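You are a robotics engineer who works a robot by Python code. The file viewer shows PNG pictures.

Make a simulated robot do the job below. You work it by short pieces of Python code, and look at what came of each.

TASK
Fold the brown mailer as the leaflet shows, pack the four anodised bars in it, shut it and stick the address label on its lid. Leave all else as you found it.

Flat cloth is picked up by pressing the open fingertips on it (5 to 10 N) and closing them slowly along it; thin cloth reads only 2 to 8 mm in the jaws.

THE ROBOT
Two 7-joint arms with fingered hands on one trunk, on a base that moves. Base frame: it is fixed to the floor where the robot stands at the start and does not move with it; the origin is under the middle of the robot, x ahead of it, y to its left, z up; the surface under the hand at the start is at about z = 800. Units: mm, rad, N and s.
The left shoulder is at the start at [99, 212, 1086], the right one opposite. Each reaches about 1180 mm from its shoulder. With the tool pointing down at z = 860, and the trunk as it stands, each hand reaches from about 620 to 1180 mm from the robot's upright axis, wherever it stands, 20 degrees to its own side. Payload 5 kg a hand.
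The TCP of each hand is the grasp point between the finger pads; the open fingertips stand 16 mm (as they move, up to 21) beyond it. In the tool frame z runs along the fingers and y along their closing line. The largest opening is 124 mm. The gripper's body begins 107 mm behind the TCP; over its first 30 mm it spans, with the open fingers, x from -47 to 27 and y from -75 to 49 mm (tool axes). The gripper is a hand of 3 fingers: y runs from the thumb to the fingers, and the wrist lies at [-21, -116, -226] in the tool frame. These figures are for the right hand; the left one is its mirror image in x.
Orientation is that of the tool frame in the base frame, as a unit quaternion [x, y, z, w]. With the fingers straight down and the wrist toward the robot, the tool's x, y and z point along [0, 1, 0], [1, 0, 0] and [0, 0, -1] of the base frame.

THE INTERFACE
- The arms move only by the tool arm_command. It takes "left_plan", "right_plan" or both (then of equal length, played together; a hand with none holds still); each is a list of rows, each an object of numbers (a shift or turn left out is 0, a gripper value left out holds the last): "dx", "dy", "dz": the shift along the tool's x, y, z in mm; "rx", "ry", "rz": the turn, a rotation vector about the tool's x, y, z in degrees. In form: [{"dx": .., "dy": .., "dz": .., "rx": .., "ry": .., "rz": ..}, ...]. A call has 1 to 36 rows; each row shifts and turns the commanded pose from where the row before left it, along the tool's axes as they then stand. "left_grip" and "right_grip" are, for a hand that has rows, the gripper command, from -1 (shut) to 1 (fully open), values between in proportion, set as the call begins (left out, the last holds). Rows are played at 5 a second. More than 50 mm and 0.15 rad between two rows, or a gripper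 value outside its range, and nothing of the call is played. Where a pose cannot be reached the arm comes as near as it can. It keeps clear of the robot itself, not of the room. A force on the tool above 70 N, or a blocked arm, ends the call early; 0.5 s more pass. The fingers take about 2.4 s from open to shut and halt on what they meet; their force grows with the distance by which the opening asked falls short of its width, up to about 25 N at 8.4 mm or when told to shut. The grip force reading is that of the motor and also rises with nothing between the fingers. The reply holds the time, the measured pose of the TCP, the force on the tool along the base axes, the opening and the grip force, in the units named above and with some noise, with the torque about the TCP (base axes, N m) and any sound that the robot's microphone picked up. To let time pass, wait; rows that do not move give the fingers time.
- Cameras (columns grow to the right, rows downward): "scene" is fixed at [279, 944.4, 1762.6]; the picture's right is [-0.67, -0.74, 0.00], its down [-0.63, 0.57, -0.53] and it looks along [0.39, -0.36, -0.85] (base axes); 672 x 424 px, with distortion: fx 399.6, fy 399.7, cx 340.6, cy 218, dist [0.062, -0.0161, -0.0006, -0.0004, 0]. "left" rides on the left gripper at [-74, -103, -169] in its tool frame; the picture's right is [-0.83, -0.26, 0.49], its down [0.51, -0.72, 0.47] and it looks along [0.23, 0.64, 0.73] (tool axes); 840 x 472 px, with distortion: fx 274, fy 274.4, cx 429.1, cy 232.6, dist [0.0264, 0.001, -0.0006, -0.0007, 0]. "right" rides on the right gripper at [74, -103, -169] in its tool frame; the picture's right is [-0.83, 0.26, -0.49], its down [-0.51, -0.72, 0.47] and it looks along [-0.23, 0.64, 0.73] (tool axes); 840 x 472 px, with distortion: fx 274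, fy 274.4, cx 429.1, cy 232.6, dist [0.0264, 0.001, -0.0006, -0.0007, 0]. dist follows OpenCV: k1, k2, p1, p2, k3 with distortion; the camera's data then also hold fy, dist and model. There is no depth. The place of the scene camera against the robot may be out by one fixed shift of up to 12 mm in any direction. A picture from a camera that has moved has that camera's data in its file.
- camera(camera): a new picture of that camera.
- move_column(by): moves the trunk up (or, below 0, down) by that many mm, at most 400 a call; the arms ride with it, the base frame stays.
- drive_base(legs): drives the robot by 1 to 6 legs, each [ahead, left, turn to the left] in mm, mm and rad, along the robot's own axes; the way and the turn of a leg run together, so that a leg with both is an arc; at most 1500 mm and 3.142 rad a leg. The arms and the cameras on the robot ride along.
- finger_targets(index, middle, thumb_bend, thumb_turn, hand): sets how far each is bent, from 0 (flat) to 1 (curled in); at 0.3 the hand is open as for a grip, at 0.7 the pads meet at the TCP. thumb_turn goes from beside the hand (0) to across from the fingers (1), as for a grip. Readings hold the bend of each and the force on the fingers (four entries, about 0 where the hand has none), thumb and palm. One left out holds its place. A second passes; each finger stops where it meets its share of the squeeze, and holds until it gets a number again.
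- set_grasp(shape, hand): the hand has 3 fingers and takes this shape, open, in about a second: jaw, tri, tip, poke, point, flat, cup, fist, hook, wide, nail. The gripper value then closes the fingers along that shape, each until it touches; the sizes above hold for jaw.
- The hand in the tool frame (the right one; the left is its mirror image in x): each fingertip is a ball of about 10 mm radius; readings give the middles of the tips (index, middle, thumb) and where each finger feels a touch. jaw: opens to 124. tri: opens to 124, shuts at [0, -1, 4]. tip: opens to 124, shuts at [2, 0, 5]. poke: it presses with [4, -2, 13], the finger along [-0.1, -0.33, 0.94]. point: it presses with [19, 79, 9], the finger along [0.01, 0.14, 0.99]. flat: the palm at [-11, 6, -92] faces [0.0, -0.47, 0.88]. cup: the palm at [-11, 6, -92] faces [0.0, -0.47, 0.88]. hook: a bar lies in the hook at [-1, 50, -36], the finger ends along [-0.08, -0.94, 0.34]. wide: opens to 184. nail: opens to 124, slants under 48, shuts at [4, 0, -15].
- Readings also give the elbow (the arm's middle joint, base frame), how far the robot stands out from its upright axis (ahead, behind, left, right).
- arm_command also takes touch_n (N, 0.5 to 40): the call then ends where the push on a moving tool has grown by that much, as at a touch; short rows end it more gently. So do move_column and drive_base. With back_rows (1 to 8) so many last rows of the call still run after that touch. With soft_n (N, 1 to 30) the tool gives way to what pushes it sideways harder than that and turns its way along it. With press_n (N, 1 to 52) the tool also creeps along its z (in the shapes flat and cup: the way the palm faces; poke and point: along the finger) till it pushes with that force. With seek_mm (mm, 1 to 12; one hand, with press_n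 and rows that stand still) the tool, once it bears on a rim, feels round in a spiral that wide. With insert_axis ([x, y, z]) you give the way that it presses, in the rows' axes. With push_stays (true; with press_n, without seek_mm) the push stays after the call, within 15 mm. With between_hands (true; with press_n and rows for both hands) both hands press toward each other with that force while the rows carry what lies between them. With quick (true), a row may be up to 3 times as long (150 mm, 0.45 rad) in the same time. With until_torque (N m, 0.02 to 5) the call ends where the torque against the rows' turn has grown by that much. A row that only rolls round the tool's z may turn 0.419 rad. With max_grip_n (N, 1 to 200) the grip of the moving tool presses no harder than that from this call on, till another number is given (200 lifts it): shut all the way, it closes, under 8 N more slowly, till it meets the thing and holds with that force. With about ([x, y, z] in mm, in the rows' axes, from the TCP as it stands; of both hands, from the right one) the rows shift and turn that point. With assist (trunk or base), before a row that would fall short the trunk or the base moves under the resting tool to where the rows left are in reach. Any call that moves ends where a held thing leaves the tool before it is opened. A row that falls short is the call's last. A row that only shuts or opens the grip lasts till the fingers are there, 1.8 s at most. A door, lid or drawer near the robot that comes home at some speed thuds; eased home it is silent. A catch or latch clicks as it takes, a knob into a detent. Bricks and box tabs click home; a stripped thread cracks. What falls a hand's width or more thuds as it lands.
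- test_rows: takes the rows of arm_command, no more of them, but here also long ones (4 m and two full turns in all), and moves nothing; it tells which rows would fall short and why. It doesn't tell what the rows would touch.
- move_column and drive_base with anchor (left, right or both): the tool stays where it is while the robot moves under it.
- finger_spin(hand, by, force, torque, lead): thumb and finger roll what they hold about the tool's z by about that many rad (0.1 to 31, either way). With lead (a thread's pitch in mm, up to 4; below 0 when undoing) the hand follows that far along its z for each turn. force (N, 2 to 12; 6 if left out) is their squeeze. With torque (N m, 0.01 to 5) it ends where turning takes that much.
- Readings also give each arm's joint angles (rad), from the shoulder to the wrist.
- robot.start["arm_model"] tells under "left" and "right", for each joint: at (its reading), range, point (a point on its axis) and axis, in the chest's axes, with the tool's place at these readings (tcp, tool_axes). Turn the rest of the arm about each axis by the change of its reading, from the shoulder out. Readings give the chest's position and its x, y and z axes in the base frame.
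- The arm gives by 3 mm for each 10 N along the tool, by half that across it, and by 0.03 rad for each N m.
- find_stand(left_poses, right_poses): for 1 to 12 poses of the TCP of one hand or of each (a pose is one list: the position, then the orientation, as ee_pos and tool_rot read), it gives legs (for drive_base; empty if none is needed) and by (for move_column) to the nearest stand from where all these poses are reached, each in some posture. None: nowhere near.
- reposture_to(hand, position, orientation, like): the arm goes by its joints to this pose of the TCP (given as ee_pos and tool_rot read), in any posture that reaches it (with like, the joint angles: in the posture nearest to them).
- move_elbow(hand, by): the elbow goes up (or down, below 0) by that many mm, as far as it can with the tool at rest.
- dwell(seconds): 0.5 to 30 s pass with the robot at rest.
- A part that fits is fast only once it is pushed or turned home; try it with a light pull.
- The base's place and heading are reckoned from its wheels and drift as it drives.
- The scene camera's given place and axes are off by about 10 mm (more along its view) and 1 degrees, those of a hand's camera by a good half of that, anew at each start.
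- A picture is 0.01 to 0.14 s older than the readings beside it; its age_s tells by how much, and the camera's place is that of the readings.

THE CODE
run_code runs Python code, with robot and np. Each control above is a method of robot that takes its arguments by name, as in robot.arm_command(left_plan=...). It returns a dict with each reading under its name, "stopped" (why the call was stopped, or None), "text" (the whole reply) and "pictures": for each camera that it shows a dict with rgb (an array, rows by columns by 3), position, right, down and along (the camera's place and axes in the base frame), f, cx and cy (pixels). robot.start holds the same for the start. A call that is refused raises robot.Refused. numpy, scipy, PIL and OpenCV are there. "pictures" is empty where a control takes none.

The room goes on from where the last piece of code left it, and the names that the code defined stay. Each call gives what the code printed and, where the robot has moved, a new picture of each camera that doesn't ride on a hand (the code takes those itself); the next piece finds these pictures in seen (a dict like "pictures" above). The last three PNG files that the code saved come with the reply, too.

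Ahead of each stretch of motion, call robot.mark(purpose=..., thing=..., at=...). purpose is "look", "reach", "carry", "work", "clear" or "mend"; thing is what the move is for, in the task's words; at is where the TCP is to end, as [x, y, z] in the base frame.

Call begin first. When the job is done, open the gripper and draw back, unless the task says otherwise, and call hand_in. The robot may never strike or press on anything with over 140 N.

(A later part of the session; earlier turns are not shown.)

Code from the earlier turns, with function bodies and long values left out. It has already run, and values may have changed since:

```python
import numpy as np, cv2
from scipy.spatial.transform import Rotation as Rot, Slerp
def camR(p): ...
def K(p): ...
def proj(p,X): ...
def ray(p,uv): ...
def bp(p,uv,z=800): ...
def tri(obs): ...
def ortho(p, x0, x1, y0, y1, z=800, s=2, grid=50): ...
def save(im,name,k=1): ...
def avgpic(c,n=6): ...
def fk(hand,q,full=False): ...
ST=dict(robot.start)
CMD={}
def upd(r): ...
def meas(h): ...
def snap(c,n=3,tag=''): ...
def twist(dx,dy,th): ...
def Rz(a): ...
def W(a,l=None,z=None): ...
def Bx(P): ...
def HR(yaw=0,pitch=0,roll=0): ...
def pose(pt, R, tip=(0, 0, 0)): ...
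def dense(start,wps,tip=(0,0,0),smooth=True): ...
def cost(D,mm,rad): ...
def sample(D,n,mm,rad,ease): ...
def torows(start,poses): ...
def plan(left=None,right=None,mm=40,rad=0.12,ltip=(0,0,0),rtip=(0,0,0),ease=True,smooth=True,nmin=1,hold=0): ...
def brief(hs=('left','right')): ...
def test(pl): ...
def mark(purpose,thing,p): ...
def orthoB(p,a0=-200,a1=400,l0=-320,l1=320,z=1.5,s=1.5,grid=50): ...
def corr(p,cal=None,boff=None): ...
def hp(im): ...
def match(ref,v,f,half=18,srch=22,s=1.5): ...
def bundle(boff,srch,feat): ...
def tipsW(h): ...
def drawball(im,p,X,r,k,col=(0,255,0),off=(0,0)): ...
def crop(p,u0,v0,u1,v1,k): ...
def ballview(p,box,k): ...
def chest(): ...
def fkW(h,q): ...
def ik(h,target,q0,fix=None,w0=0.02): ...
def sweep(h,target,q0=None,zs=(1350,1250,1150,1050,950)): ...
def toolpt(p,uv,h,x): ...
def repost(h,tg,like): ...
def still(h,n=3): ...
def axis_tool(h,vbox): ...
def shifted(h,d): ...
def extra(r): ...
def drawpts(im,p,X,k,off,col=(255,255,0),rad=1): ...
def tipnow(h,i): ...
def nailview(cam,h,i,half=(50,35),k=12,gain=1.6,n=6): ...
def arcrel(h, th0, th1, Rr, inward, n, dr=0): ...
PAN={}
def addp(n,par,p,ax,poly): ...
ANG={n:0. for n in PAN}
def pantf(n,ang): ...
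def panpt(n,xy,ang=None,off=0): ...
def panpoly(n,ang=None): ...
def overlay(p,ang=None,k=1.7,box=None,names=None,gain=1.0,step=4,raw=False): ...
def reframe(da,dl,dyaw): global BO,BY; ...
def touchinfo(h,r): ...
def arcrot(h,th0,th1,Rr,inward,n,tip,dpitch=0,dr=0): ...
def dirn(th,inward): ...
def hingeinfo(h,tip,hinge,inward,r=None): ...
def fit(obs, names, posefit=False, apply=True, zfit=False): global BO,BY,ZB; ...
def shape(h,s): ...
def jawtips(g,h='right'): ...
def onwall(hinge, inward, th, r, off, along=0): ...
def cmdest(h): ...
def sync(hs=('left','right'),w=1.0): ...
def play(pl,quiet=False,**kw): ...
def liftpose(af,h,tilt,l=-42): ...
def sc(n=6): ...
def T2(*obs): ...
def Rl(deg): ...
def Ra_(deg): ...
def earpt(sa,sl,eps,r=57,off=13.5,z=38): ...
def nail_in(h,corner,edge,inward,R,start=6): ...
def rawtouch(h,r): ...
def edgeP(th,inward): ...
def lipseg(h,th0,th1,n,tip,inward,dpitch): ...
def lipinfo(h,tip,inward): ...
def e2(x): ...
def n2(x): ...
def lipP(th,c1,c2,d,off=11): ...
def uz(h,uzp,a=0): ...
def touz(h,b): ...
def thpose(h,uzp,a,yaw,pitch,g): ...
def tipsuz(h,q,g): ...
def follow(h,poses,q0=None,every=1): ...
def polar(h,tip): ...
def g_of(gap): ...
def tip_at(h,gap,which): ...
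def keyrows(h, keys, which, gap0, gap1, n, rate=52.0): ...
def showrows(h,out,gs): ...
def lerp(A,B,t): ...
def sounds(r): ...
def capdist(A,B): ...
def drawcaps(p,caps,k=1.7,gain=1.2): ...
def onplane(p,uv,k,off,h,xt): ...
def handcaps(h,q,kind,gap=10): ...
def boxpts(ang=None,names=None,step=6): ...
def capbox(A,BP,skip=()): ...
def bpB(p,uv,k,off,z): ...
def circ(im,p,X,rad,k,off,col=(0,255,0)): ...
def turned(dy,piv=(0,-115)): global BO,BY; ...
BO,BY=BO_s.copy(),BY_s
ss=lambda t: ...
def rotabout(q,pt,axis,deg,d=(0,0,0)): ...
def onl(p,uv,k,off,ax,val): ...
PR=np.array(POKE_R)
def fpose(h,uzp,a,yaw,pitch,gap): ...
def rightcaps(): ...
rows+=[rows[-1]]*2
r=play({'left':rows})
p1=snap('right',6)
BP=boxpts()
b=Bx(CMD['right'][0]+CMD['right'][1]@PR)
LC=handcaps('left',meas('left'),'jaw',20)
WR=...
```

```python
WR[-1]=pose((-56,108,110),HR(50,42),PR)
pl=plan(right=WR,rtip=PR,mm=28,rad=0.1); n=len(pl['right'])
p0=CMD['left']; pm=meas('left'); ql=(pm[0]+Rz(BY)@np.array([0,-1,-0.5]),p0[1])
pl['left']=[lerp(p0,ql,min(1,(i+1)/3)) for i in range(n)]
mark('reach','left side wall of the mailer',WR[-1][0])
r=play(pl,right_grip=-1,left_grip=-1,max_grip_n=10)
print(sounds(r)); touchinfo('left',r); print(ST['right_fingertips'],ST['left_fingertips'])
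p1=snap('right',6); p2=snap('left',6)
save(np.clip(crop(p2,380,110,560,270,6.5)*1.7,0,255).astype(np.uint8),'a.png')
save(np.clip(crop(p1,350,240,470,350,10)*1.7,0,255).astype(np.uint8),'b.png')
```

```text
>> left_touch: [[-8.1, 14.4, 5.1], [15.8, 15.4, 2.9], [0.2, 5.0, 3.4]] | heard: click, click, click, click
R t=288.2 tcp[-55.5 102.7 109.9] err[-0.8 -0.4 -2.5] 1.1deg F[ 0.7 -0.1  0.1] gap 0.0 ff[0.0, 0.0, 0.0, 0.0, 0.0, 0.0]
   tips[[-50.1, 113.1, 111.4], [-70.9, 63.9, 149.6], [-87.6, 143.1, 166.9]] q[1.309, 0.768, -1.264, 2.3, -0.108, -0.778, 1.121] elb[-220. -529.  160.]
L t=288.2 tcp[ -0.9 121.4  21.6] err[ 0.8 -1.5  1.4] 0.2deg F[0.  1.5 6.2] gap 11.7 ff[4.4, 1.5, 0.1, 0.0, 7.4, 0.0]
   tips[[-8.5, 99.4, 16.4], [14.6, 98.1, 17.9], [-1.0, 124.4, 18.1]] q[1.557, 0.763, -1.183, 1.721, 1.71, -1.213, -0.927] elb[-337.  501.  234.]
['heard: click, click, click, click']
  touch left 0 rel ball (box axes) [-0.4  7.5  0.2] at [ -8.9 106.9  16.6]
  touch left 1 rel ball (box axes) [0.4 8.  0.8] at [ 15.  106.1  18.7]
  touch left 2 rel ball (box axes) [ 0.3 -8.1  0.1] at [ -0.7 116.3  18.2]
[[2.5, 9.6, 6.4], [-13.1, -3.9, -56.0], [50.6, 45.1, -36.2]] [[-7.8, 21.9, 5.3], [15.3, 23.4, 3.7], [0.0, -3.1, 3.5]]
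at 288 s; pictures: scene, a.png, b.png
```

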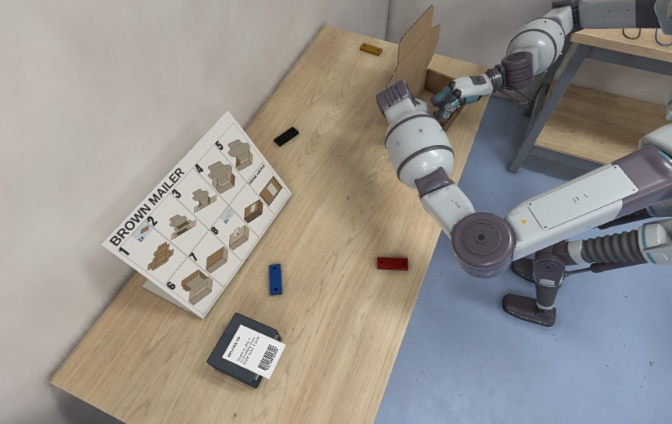

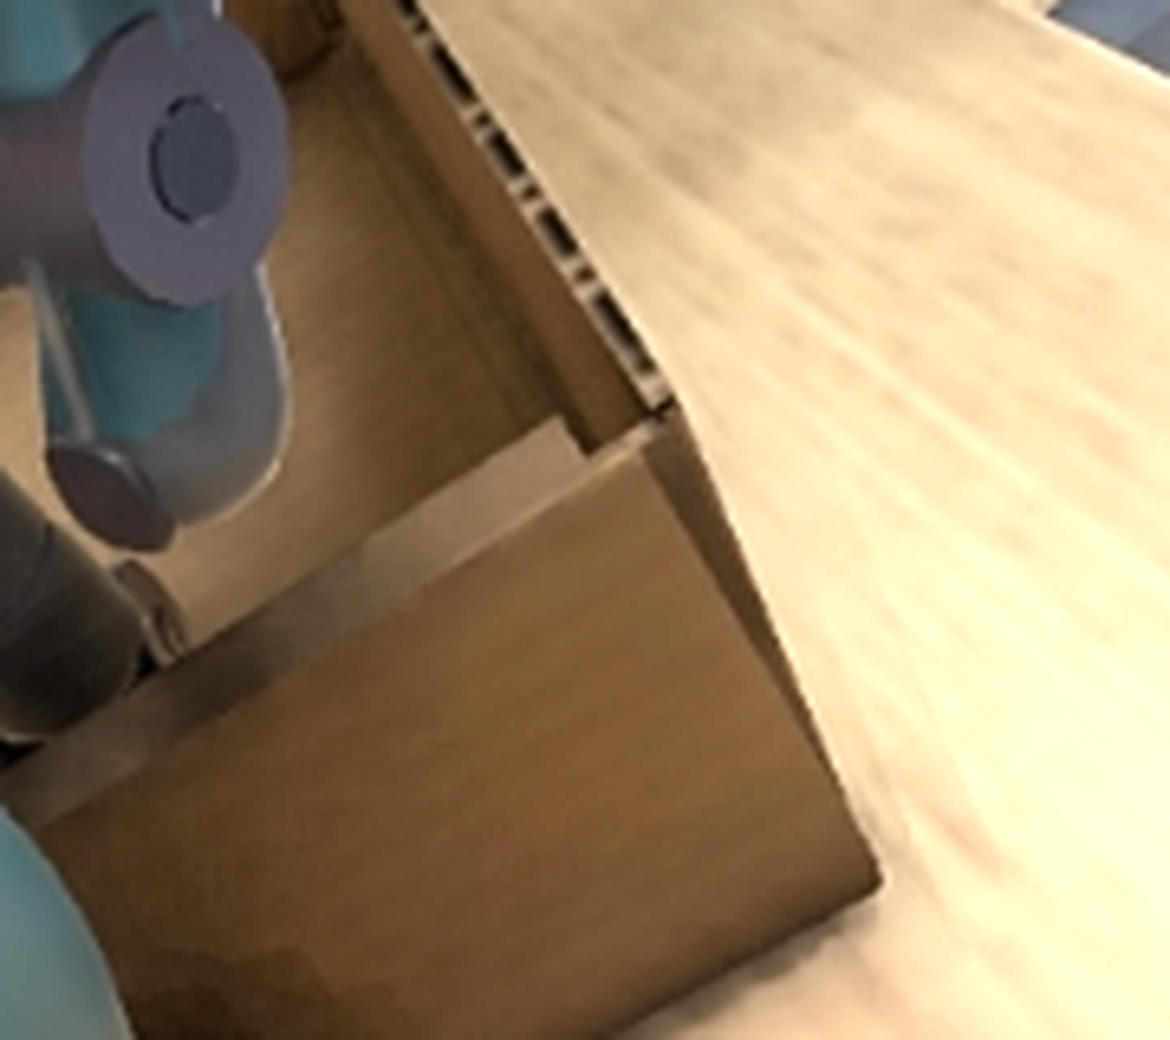

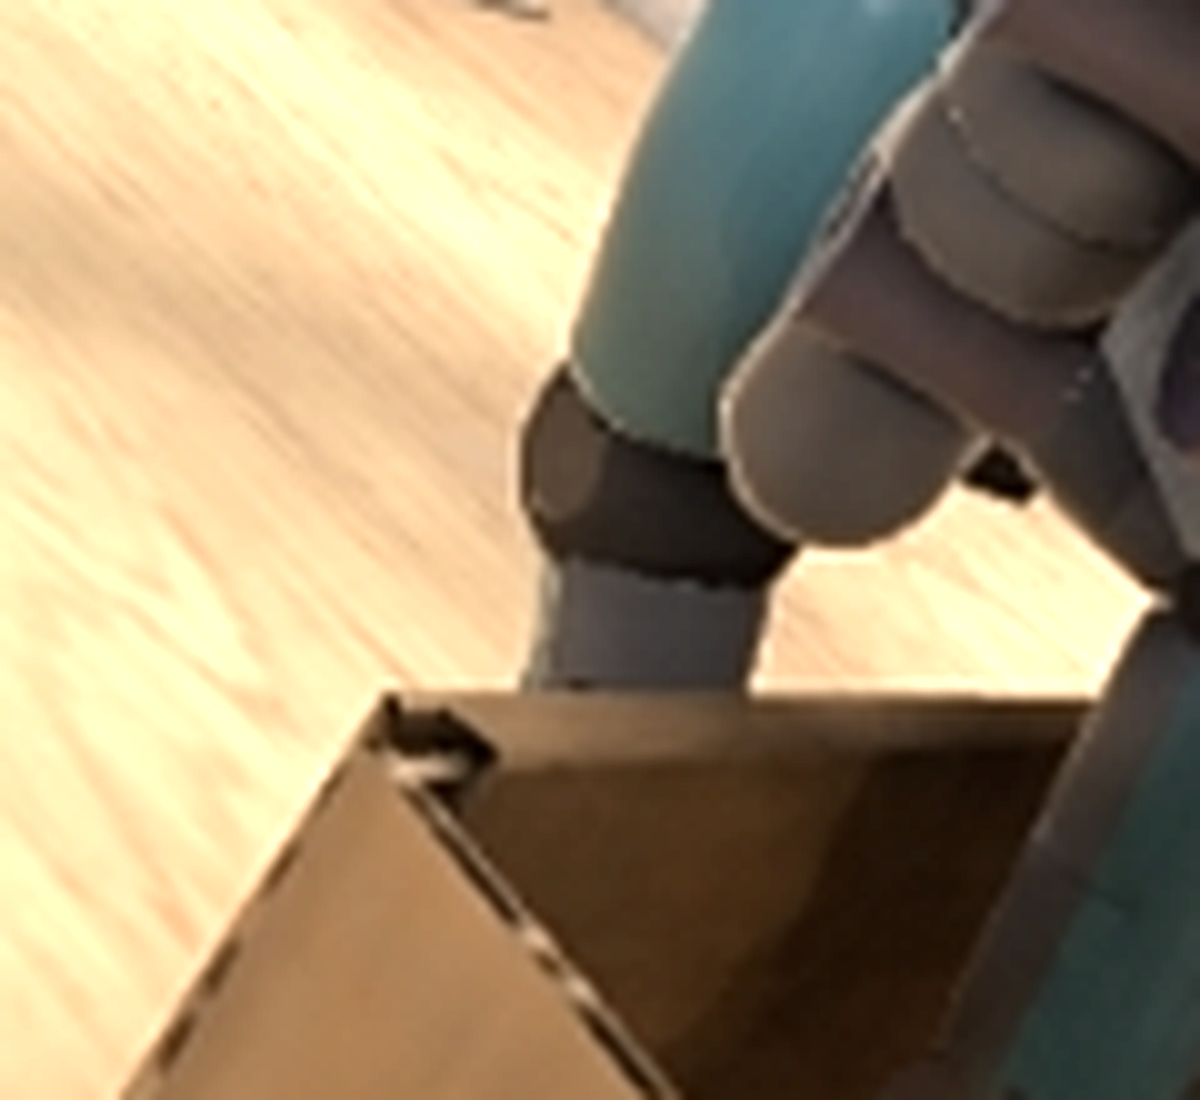

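```python
print('c2 corner',T2((p2,(556,416),6.5,(380,110)),(p1,(497,752),10,(350,240))))
print('outer top',T2((p2,(643,449),6.5,(380,110)),(p1,(390,693),10,(350,240))))
print('front top',T2((p2,(680,400),6.5,(380,110)),(p1,(368,745),10,(350,240))))
for uv in [(450,480),(300,580),(150,680)]: print(bpB(p2,uv,6.5,(380,110),85))
save(np.clip(crop(p1,375,295,415,330,28)*2.0,0,255).astype(np.uint8),'b.png')
save(overlay(p2),'a.png'); save(overlay(p1),'c.png')
```

```text
c2 corner (array([-73.3, 106.7,  83.9]), [[1.8, 0.6], [1.5, -0.2]])
outer top (array([-78. , 114.3,  82.6]), [[1.3, 0.4], [1.0, -0.0]])
front top (array([-82.7, 110.2,  81.4]), [[1.2, 0.3], [1.0, -0.0]])
[-61.9 106.4  85. ]
[-45.7 107.1  85. ]
[-28.7 107.8  85. ]
at 288 s; pictures: b.png, a.png, c.png
```

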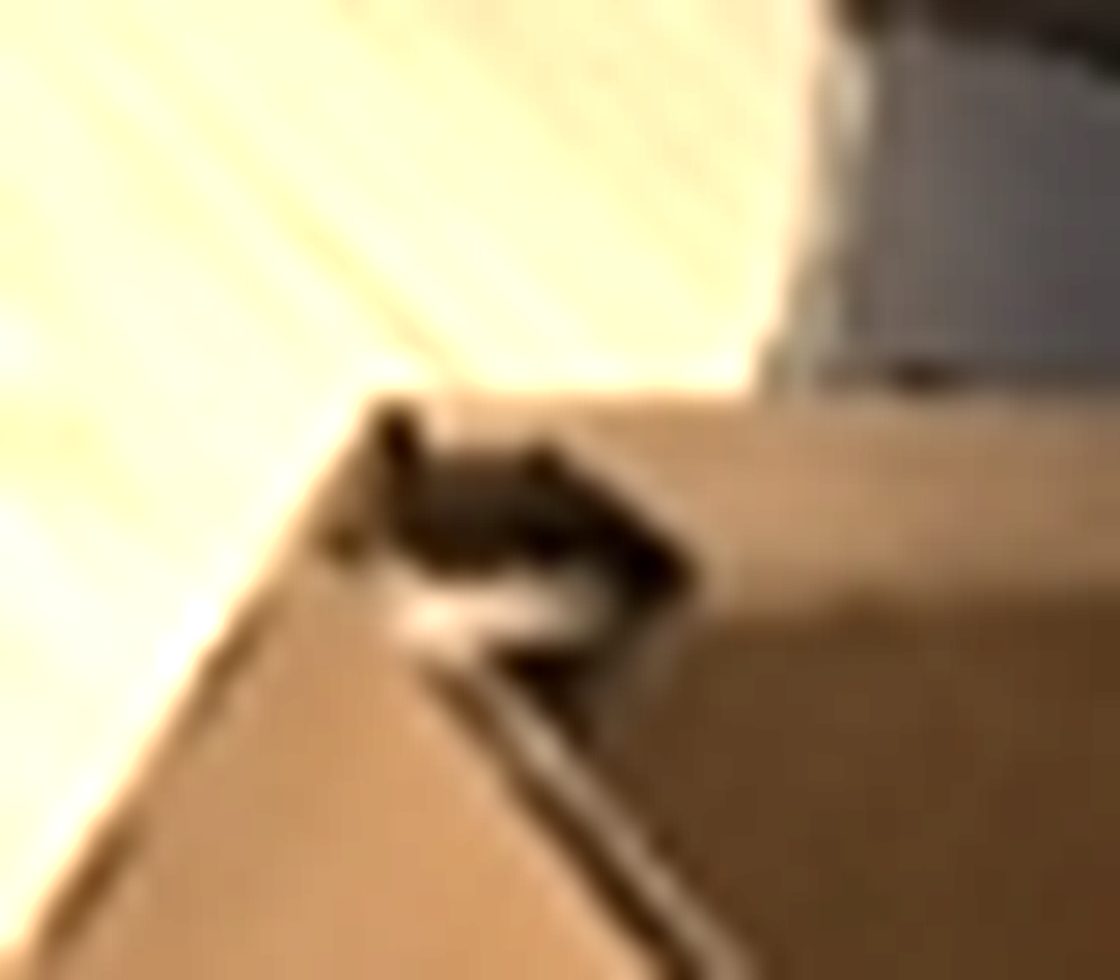

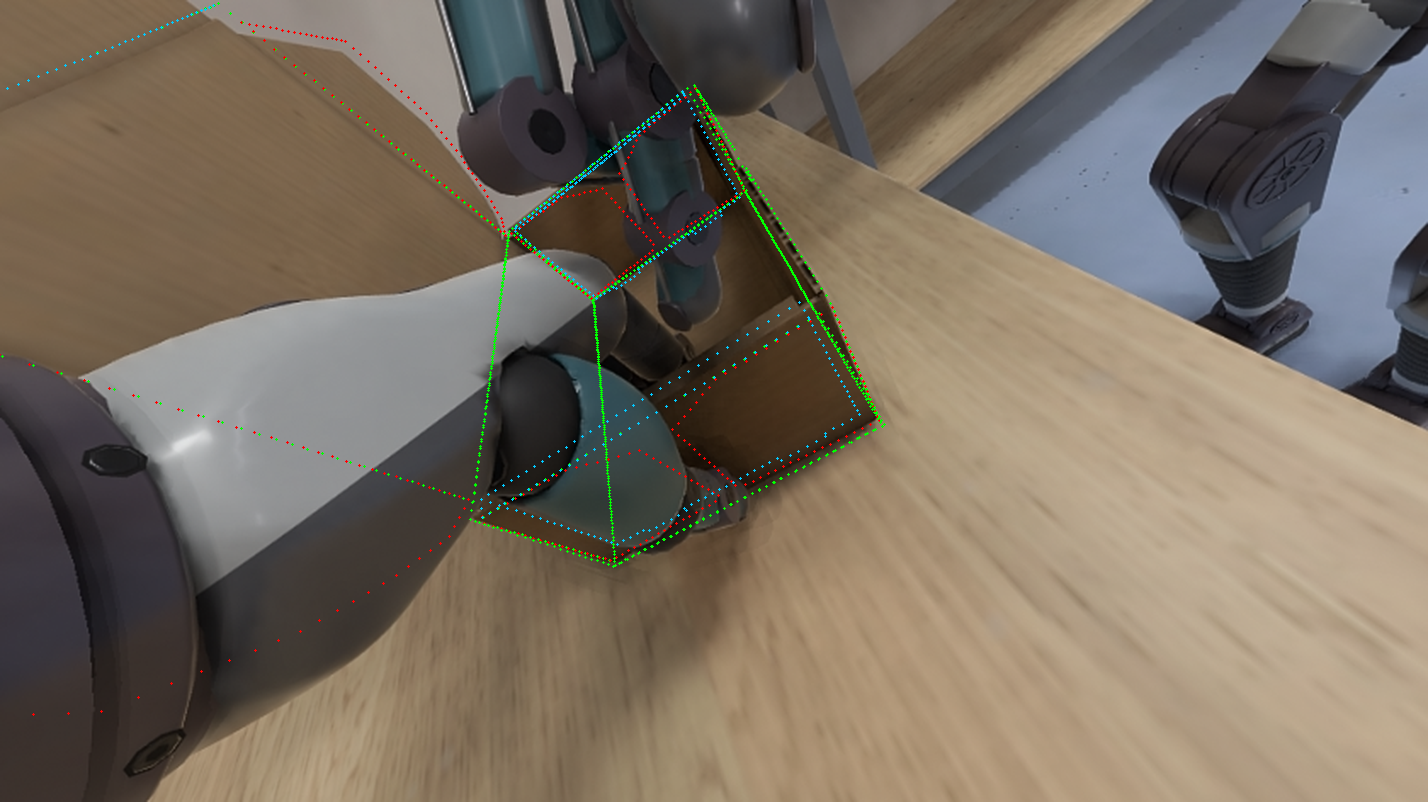

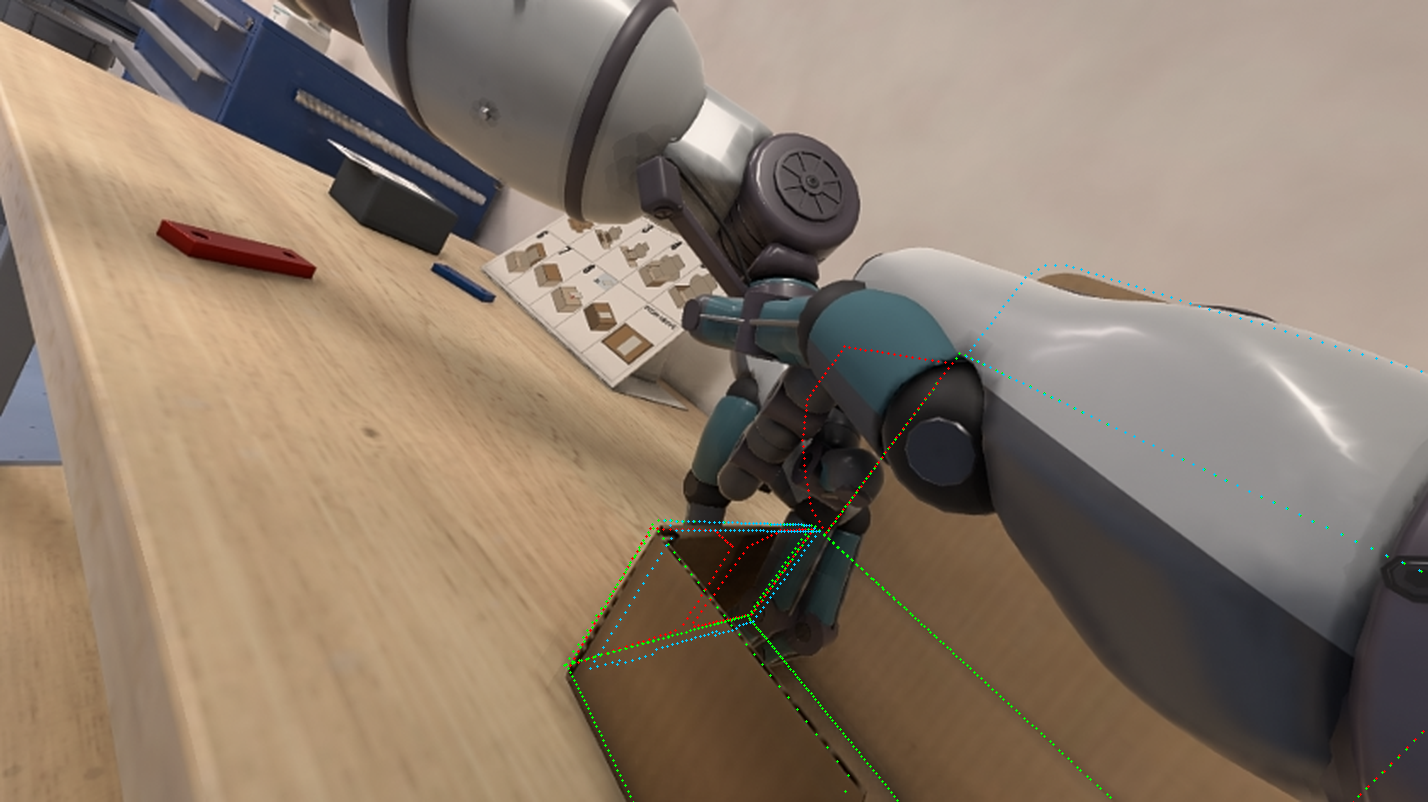

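```python
sync(['left'])
pm=meas('left'); ql=(pm[0]+Rz(BY)@np.array([0,-9,2.5]),CMD['left'][1]); p0=CMD['left']
mark('clear','left side wall of the mailer',ql[0])
r=play({'left':[lerp(p0,ql,t) for t in (0.45,0.85,1,1)]},left_grip=g_of(32),max_grip_n=200)
print(sounds(r)); touchinfo('left',r); print(ST['left_fingertips'])
p1=snap('right',6); p2=snap('left',6)
save(np.clip(crop(p1,350,270,530,420,7)*2.0,0,255).astype(np.uint8),'b.png')
save(np.clip(crop(p2,330,60,560,300,5)*1.7,0,255).astype(np.uint8),'a.png')
```

```text
L t=290.3 tcp[ -2.3 111.1  23.2] err[-1.4 -1.2 -0.9] 0.0deg F[0.3 0.1 0.3] gap 35.6 ff[0.0, 0.0, 0.0, 0.0, 0.0, 0.0]
   tips[[-9.8, 84.8, 17.7], [13.0, 82.6, 17.9], [-2.7, 137.1, 19.5]] q[1.56, 0.75, -1.185, 1.731, 1.698, -1.213, -0.906] elb[-333.  498.  234.]
[]
  no touch left
[[-7.7, 26.2, 5.6], [15.1, 28.7, 5.3], [-0.1, -26.0, 3.6]]
at 290 s; pictures: scene, b.png, a.png
```

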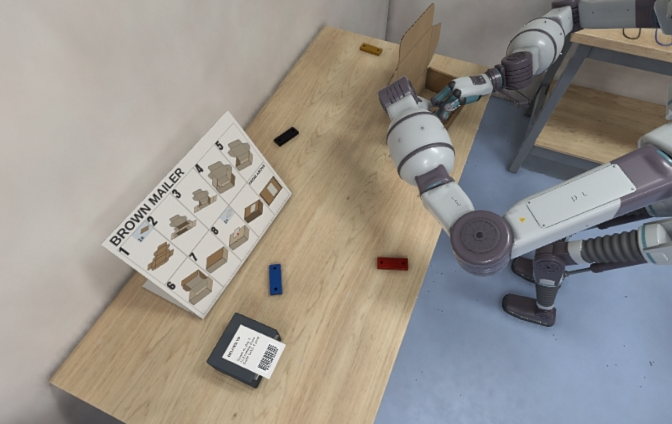

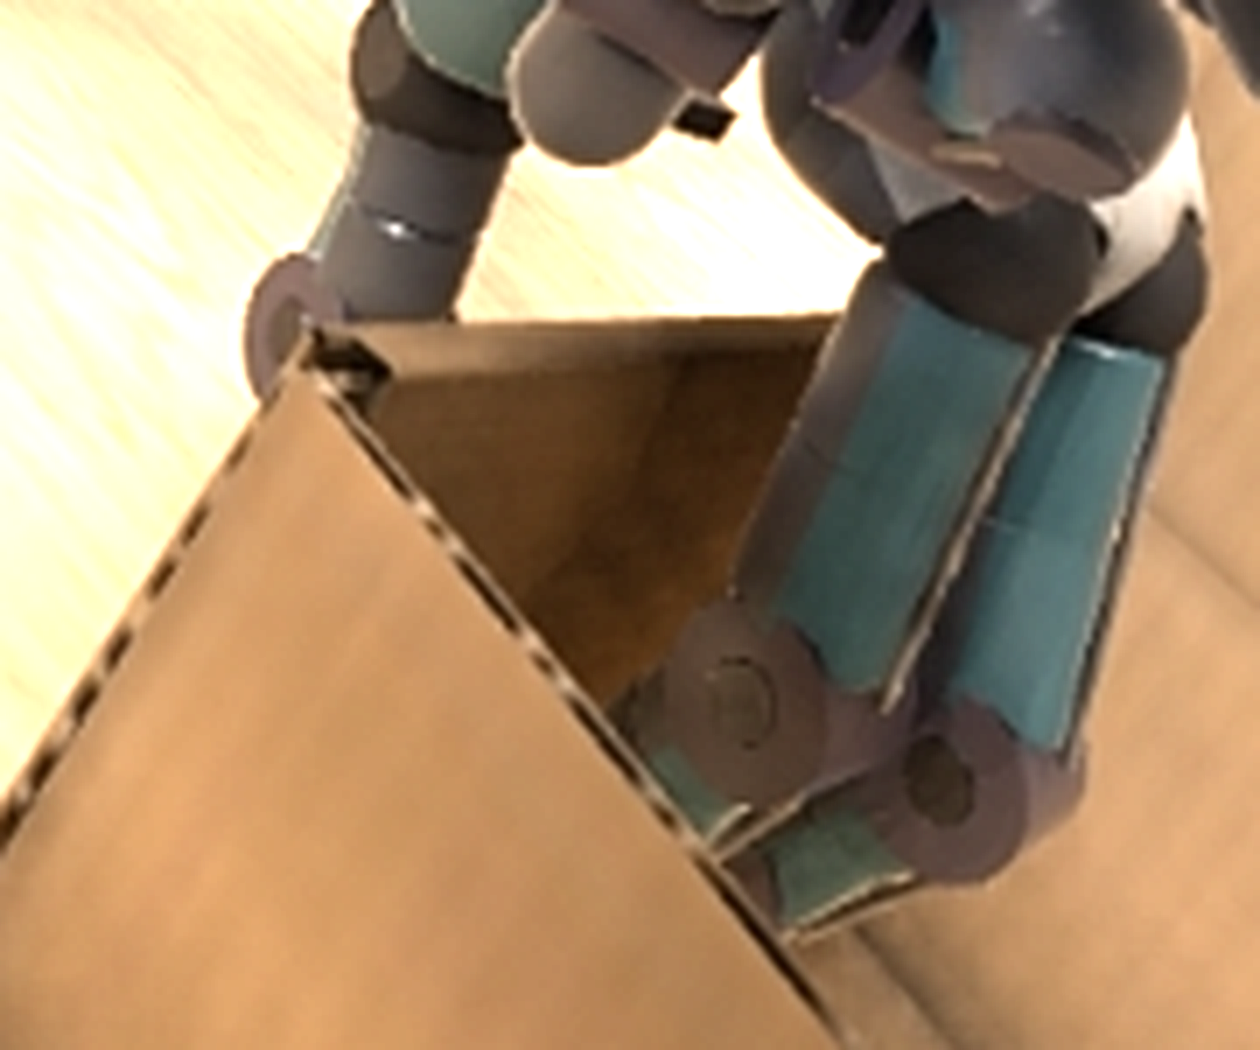

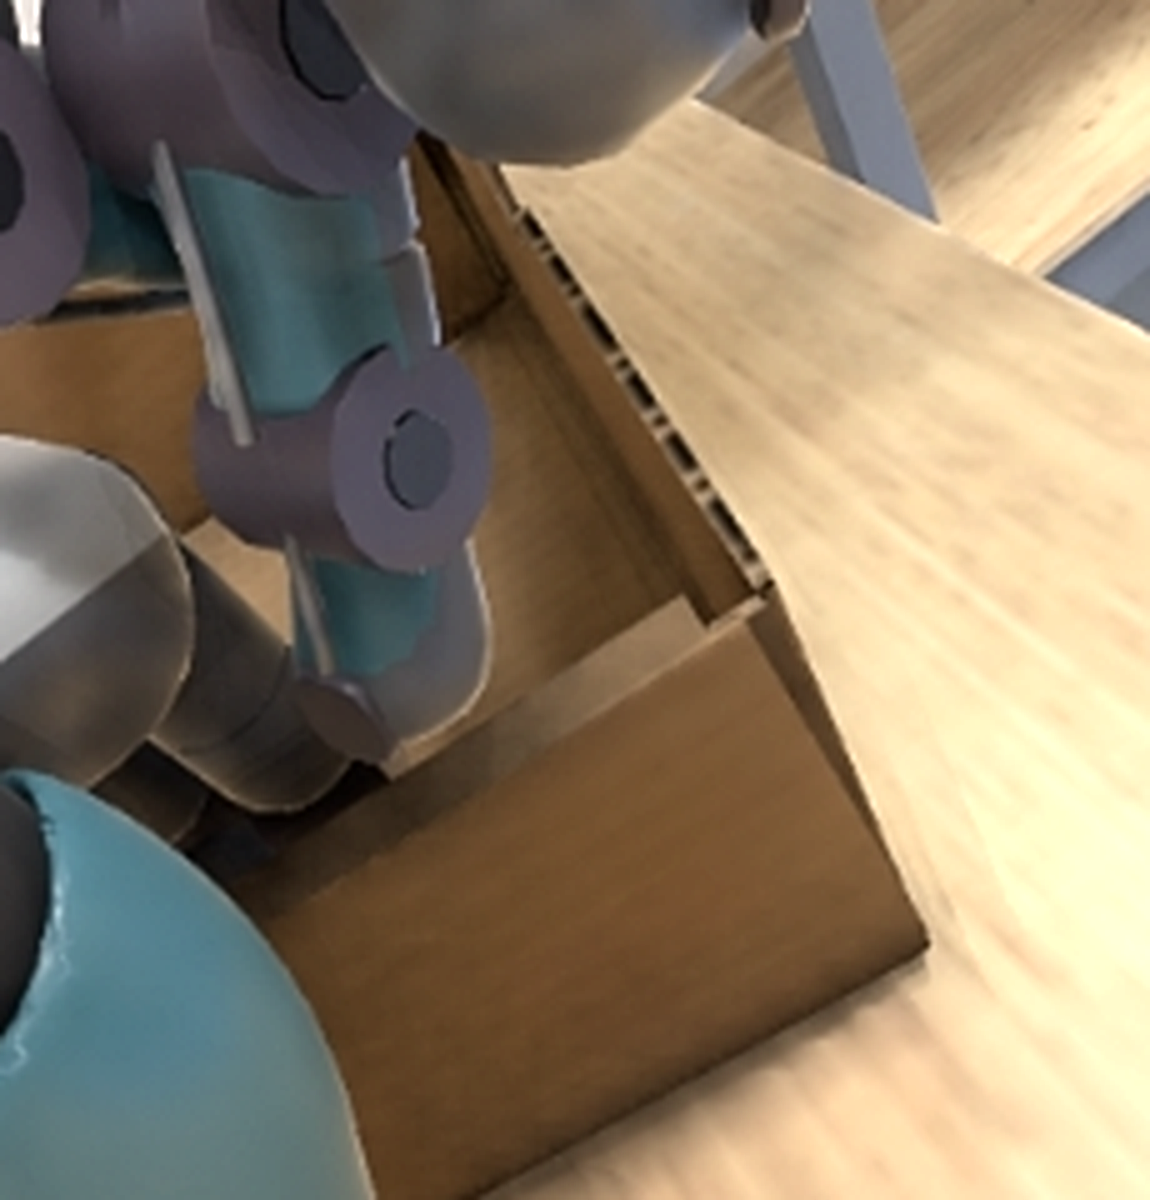

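```python
ANG.update(sideL=90.5,brL=90,inL=89.5); reframe(0,-2.5,0.5)
Sa=sc(16); cS=corr(Sa)
def ortho(p,cx,cy,half=70,z=812,s=4,grid=20):
    xs=cx+half-np.arange(int(2*half*s))/s; ys=cy+half-np.arange(int(2*half*s))/s
    XX,YY=np.meshgrid(xs,ys,indexing='ij')
    uv=proj(p,np.stack([XX.ravel(),YY.ravel(),np.full(XX.size,z)],1)).astype(np.float32).reshape(*XX.shape,2)
    im=cv2.remap(np.ascontiguousarray(p['rgb']),uv[...,0],uv[...,1],cv2.INTER_CUBIC)
    if grid:
        for x in range(int(np.ceil((cx-half)/grid))*grid,int(cx+half)+1,grid):
            r_=int(round((cx+half-x)*s)); cv2.putText(im,str(x),(2,r_+4),0,0.4,(255,255,255),1)
            for y in range(int(np.ceil((cy-half)/grid))*grid,int(cy+half)+1,grid):
                c_=int(round((cy+half-y)*s)); cv2.drawMarker(im,(c_,r_),(0,255,255),cv2.MARKER_CROSS,5,1)
        for y in range(int(np.ceil((cy-half)/grid))*grid,int(cy+half)+1,grid):
            cv2.putText(im,str(y),(int(round((cy+half-y)*s))-12,12),0,0.4,(255,255,255),1)
    return im
px={'red':(392,263),'blue':(275,279),'black':(287,136),'yellow':(371,49)}
ims=[]; BARS={}
for k,v in px.items():
    X=bp(cS,np.array([v],float),810)[0]; BARS[k]=X; print(k,X.round()); ims.append(ortho(cS,round(X[0]),round(X[1])))
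save(np.vstack([np.hstack(ims[:2]),np.hstack(ims[2:])]),'a.png')
save(np.clip(crop(p1,80,115,200,175,10)*1.2,0,255).astype(np.uint8),'b.png')
print(BO,np.degrees(BY))
```

```text
red [541. 540. 810.]
blue [718. 793. 810.]
black [1082.  456.  810.]
yellow [1202.  -52.  810.]
[825.85779277  54.75358414 800.        ] 13.358949192498672
at 290 s; pictures: a.png, b.png
```

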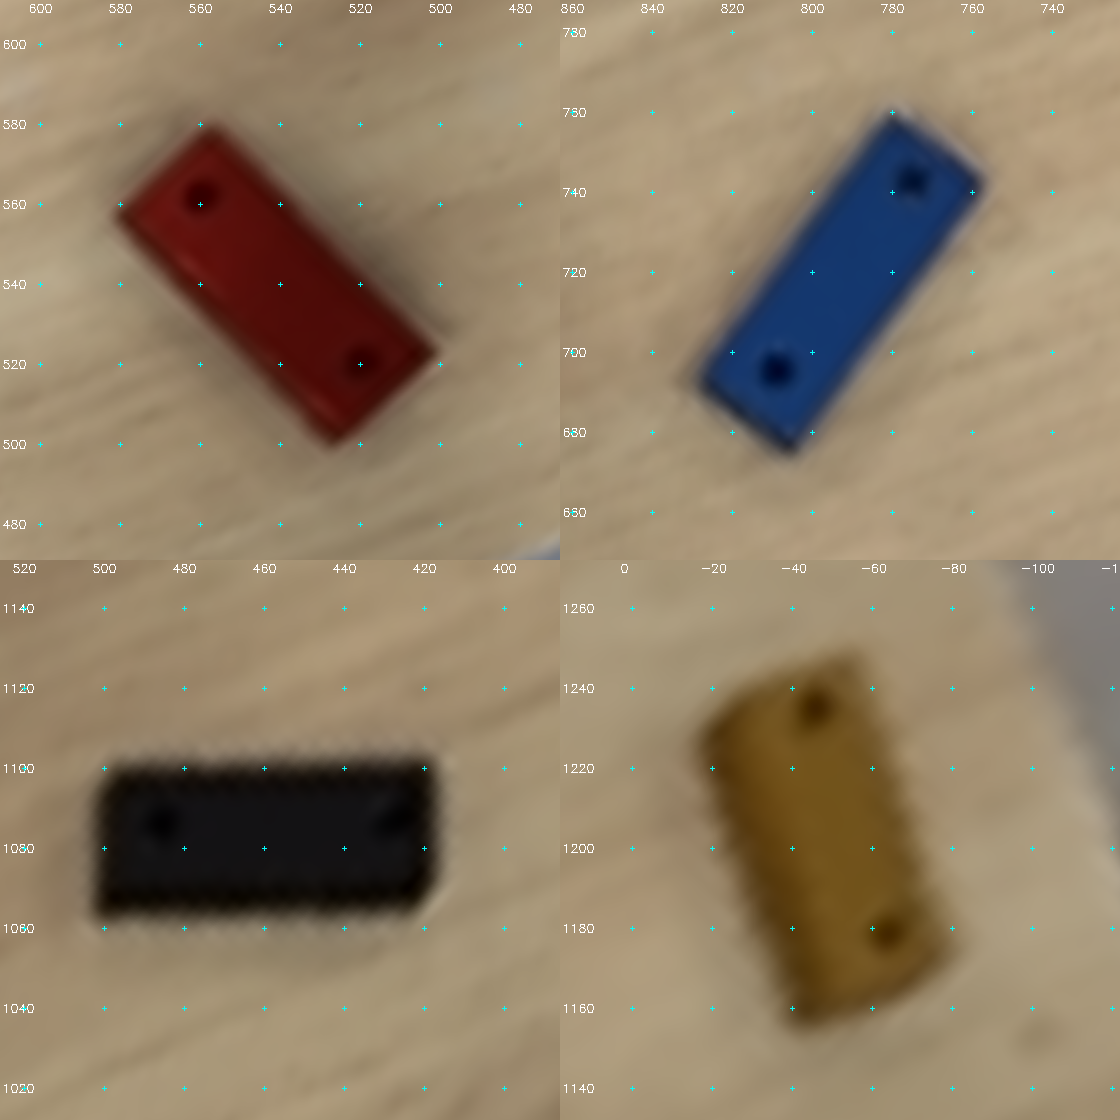

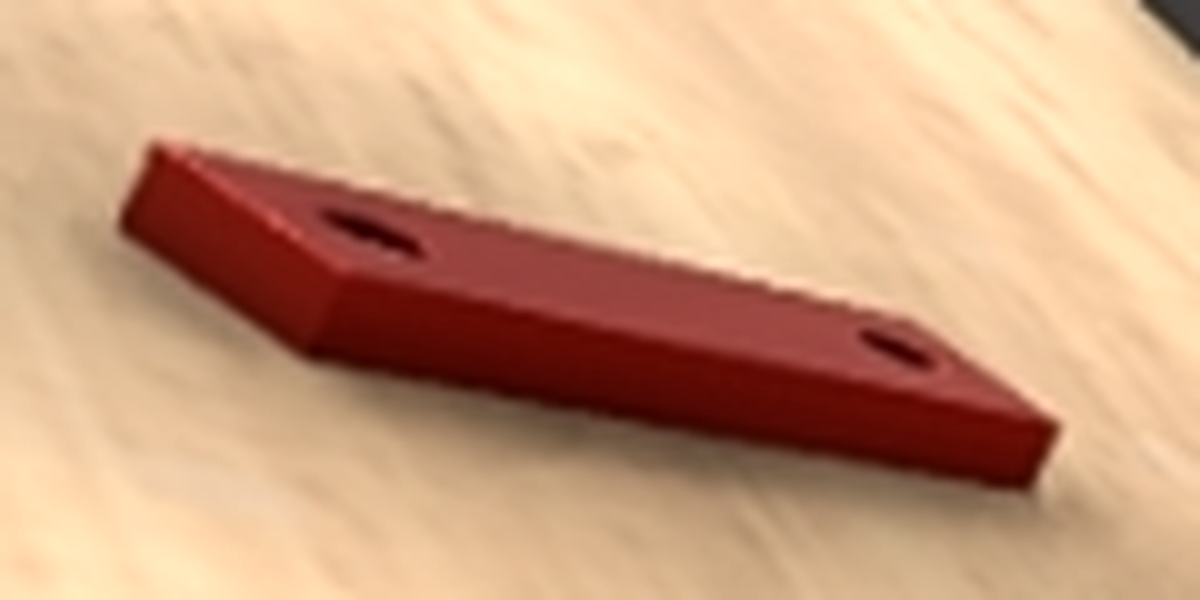

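```python
BARS={'red':(541,540,44),'blue':(719,792,144),'black':(1087,456,91),'yellow':(1207,-55,18)}
c1=corr(p1); top=ray(c1,np.array([[350/10-0.5+80,272/10-0.5+115]]))[0]; bot=bp(c1,np.array([[315/10-0.5+80,355/10-0.5+115]]),800)[0]
t=np.linalg.norm((bot-c1['position'])[:2])/np.linalg.norm(top[:2]); print('red corner',bot.round(1),(c1['position']+t*top).round(1))
print('feet',bp(cS,np.array([[503,303.],[512,266.]]),25).round()); print('table edge',bp(cS,np.array([[499,69.],[440,235.],[378,415.]]),800).round())
def HB(yaw,pitch=0,roll=0): return HR(yaw-np.degrees(BY),pitch,roll)
def pl7(q): return [float(v) for v in np.r_[q[0],Rot.from_matrix(q[1]).as_quat()]]
def barpose(k,yaw,z): x,y,_=BARS[k]; return (np.array([x,y,800.+z]),HB(yaw))
Lp=[barpose('red',-46,18),barpose('blue',54,18),barpose('black',1,18),barpose('black',1,80),pose((0,34,20),HR(-90,0)),pose((0,34,130),HR(-90,0))]
Rp=[barpose('yellow',108,18),barpose('yellow',108,90),pose((0,-26,20),HR(90,0)),pose((0,-26,130),HR(90,0))]
print(robot.find_stand(left_poses=[pl7(q) for q in Lp],right_poses=[pl7(q) for q in Rp])['text'][:400])
```

```text
red corner [521.3 500.4 800. ] [521.1 500.3 811.3]
feet [[ 266.   -4.   25.]
 [ 342. -186.   25.]]
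table edge [[ 807. -309.  800.]
 [ 510.  377.  800.]
 [ 318.  824.  800.]]
legs: [[225.0, -75.0, 0.0]]
by: 0.0
at 290 s; pictures: scene
```

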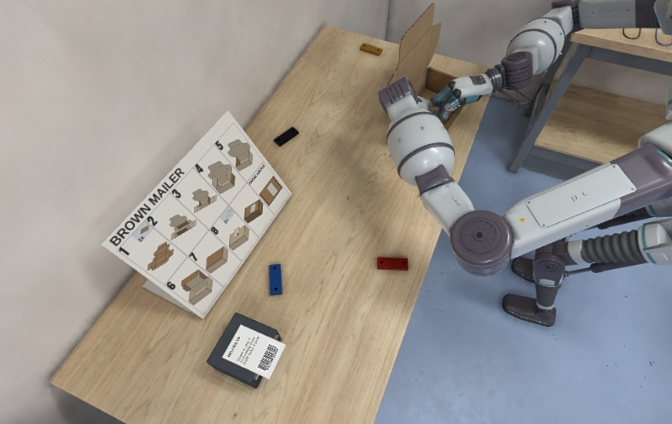

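```python
import inspect
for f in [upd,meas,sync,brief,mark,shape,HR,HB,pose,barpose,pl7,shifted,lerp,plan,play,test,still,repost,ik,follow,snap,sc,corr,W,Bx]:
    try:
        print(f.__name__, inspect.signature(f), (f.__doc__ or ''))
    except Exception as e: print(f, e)
print(BO,BY,BARS)
Sa=sc('s_now') if False else None
```

```text
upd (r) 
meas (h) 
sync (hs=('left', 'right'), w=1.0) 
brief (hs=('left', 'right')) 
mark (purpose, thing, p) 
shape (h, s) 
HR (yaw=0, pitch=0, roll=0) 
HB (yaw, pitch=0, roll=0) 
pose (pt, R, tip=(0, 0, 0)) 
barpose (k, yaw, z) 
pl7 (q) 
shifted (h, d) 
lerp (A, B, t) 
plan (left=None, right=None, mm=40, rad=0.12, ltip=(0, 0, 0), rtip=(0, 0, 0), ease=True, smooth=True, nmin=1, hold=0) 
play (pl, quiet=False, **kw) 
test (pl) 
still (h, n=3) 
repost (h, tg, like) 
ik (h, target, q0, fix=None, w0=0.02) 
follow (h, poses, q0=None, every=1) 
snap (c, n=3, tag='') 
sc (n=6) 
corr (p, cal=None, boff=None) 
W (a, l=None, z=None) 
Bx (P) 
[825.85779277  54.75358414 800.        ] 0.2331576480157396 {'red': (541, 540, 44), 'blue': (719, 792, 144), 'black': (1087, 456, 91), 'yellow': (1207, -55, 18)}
at 290 s; pictures: none, as the robot has not moved
```

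```python
import dis
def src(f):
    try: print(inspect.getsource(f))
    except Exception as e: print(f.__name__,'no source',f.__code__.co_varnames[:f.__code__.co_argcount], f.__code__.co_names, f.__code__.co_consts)
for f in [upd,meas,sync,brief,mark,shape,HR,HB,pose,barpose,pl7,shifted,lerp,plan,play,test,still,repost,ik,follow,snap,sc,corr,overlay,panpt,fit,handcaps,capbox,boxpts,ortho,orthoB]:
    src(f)
print(PAN); print(ANG)
```

```text
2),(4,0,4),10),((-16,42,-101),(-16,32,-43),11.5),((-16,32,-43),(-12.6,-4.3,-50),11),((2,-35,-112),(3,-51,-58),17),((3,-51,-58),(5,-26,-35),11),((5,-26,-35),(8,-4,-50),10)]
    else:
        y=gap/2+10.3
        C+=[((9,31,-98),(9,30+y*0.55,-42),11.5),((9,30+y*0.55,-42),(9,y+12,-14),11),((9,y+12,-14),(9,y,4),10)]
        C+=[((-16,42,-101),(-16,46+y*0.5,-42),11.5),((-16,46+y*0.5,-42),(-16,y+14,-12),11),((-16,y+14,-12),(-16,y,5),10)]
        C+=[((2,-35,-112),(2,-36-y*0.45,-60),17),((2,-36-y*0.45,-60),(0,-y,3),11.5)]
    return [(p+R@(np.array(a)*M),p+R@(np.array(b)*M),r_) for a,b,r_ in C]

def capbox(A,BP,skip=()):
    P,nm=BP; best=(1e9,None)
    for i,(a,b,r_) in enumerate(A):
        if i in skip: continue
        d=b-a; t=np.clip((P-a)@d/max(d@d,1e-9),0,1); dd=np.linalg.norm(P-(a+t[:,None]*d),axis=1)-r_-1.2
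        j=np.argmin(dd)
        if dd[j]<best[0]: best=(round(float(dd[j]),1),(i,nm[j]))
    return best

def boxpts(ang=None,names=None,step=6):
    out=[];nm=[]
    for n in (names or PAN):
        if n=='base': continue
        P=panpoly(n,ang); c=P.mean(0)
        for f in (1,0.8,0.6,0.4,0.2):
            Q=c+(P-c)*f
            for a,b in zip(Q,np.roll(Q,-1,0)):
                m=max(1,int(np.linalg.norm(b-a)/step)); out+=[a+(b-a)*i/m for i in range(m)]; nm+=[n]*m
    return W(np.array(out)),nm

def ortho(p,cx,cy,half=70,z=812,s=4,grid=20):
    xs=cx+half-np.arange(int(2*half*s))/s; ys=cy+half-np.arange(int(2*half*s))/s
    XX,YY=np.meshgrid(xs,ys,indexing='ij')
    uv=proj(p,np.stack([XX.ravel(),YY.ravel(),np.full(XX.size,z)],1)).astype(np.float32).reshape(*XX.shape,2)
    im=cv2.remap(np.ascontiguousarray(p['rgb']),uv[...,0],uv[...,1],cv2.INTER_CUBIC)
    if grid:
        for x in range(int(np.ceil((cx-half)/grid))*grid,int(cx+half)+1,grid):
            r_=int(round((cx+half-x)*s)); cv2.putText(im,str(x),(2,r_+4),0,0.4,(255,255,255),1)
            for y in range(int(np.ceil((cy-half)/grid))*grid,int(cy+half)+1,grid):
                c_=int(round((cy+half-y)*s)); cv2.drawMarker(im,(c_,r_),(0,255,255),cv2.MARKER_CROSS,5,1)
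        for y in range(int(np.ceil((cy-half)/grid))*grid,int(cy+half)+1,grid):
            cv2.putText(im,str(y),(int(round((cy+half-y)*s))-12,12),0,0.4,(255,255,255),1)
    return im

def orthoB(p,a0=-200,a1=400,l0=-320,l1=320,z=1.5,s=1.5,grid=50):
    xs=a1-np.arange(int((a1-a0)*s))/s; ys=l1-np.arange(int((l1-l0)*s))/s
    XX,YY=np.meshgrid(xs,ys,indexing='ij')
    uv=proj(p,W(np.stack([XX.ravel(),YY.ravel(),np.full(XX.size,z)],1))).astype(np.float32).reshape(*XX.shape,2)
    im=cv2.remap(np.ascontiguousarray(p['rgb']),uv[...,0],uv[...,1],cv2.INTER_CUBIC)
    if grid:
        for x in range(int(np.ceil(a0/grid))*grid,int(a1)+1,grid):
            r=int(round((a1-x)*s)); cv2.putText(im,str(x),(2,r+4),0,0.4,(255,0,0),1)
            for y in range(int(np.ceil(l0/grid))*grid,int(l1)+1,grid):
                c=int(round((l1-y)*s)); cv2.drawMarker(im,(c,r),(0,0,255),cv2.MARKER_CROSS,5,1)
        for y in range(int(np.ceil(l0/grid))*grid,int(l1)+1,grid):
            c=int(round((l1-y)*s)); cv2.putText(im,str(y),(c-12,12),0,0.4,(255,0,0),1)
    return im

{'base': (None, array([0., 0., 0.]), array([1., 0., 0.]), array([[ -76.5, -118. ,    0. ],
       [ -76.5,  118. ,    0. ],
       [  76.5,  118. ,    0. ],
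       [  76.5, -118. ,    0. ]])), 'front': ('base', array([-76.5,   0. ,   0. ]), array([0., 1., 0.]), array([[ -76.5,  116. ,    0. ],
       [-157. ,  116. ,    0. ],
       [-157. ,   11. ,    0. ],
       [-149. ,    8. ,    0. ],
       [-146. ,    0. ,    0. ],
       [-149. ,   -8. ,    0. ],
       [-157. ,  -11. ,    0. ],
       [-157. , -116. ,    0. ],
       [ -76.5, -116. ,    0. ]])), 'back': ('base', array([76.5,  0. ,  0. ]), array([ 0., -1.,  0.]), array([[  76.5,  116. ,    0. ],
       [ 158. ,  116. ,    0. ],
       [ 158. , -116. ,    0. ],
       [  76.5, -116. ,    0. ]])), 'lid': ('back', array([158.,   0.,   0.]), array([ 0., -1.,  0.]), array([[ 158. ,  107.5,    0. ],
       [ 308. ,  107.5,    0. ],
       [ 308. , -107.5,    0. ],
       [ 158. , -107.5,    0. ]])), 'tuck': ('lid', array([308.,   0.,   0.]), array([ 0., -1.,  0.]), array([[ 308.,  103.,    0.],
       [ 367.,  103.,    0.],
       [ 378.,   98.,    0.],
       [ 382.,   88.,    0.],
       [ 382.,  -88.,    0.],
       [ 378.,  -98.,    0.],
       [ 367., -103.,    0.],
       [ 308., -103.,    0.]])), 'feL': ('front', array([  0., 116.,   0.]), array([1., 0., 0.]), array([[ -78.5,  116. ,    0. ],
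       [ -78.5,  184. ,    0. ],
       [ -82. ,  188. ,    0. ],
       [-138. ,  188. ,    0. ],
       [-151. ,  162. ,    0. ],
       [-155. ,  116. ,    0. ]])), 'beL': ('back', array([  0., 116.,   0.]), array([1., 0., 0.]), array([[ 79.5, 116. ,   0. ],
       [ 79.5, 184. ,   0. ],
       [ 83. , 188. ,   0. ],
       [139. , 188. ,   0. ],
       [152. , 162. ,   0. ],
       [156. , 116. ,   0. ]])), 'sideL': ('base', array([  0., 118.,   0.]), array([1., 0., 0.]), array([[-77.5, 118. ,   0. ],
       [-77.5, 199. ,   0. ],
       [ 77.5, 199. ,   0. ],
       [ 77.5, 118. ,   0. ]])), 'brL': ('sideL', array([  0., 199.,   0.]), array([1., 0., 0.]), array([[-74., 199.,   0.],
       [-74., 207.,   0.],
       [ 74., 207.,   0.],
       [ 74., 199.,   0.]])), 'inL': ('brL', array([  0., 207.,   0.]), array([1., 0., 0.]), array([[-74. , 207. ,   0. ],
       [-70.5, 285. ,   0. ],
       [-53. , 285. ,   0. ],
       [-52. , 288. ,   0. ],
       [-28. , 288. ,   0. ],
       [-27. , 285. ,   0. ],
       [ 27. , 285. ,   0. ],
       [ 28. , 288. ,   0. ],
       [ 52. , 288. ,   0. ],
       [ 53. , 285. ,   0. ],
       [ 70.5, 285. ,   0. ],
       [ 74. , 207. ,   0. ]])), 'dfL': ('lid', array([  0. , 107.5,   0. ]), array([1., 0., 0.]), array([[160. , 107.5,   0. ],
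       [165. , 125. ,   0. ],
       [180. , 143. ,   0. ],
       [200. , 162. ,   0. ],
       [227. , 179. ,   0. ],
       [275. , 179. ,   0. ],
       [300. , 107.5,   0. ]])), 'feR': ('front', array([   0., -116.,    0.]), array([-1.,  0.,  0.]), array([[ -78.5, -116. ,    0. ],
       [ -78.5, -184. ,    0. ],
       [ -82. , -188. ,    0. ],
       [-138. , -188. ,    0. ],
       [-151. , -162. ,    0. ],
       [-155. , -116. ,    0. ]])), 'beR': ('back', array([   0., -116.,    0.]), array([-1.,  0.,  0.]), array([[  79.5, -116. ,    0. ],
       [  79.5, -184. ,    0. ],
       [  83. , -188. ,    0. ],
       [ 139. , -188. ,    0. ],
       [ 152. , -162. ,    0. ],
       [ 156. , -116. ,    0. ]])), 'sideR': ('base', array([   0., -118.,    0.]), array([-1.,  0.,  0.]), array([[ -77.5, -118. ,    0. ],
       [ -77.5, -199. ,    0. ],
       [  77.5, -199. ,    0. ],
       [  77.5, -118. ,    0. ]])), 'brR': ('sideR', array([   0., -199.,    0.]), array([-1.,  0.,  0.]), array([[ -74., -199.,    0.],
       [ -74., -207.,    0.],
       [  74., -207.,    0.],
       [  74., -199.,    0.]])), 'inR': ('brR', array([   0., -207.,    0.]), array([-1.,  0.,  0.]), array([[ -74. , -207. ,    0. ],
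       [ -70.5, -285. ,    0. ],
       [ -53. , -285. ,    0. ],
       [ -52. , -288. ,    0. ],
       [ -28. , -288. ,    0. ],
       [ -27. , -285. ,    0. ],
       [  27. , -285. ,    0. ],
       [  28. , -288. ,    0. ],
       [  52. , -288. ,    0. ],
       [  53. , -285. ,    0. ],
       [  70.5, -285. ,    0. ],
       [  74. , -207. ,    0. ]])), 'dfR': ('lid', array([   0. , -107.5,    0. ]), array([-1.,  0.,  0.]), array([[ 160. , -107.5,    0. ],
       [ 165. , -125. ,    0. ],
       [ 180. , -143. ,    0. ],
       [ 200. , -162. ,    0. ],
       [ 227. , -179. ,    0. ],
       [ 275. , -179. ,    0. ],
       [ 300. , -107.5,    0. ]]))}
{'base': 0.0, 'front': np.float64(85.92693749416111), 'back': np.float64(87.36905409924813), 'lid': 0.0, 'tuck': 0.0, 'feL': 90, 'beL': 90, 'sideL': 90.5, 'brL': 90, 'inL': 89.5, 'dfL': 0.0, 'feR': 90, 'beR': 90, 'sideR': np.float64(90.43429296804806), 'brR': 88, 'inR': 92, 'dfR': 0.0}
at 290 s; pictures: none, as the robot has not moved
```

```python
Sa=sc(6)
save(Sa['rgb'],'s.png',2)
pl_=snap('left'); pr_=snap('right')
save(np.vstack([pl_['rgb'],pr_['rgb']]),'h.png',1.3)
save(ortho(corr(Sa),800,400,600,803,1.0,100),'o.png')
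brief()
```

```text
L t=290.3 tcp[ -1.3 113.6  23.2] err[-0.7 -0.6 -0.4] 0.0deg F[0.3 0.1 0.3] gap 35.6 ff[0.0, 0.0, 0.0, 0.0, 0.0, 0.0]
   tips[[-9.0, 87.4, 17.7], [13.8, 84.9, 17.9], [-1.5, 139.6, 19.5]] q[1.56, 0.75, -1.185, 1.731, 1.698, -1.213, -0.906] elb[-328.  504.  234.]
R t=290.3 tcp[-54.3 105.4 109.7] err[-0.  -0.5 -1.5] 0.8deg F[-1.1  0.2  0.1] gap 0.0 ff[0.0, 0.0, 0.0, 0.0, 0.1, 0.1]
   tips[[-47.9, 116.7, 112.3], [-70.0, 66.7, 149.4], [-86.9, 146.0, 165.7]] q[1.309, 0.77, -1.264, 2.3, -0.108, -0.777, 1.122] elb[-225. -526.  159.]
at 290 s; pictures: s.png, h.png, o.png
```

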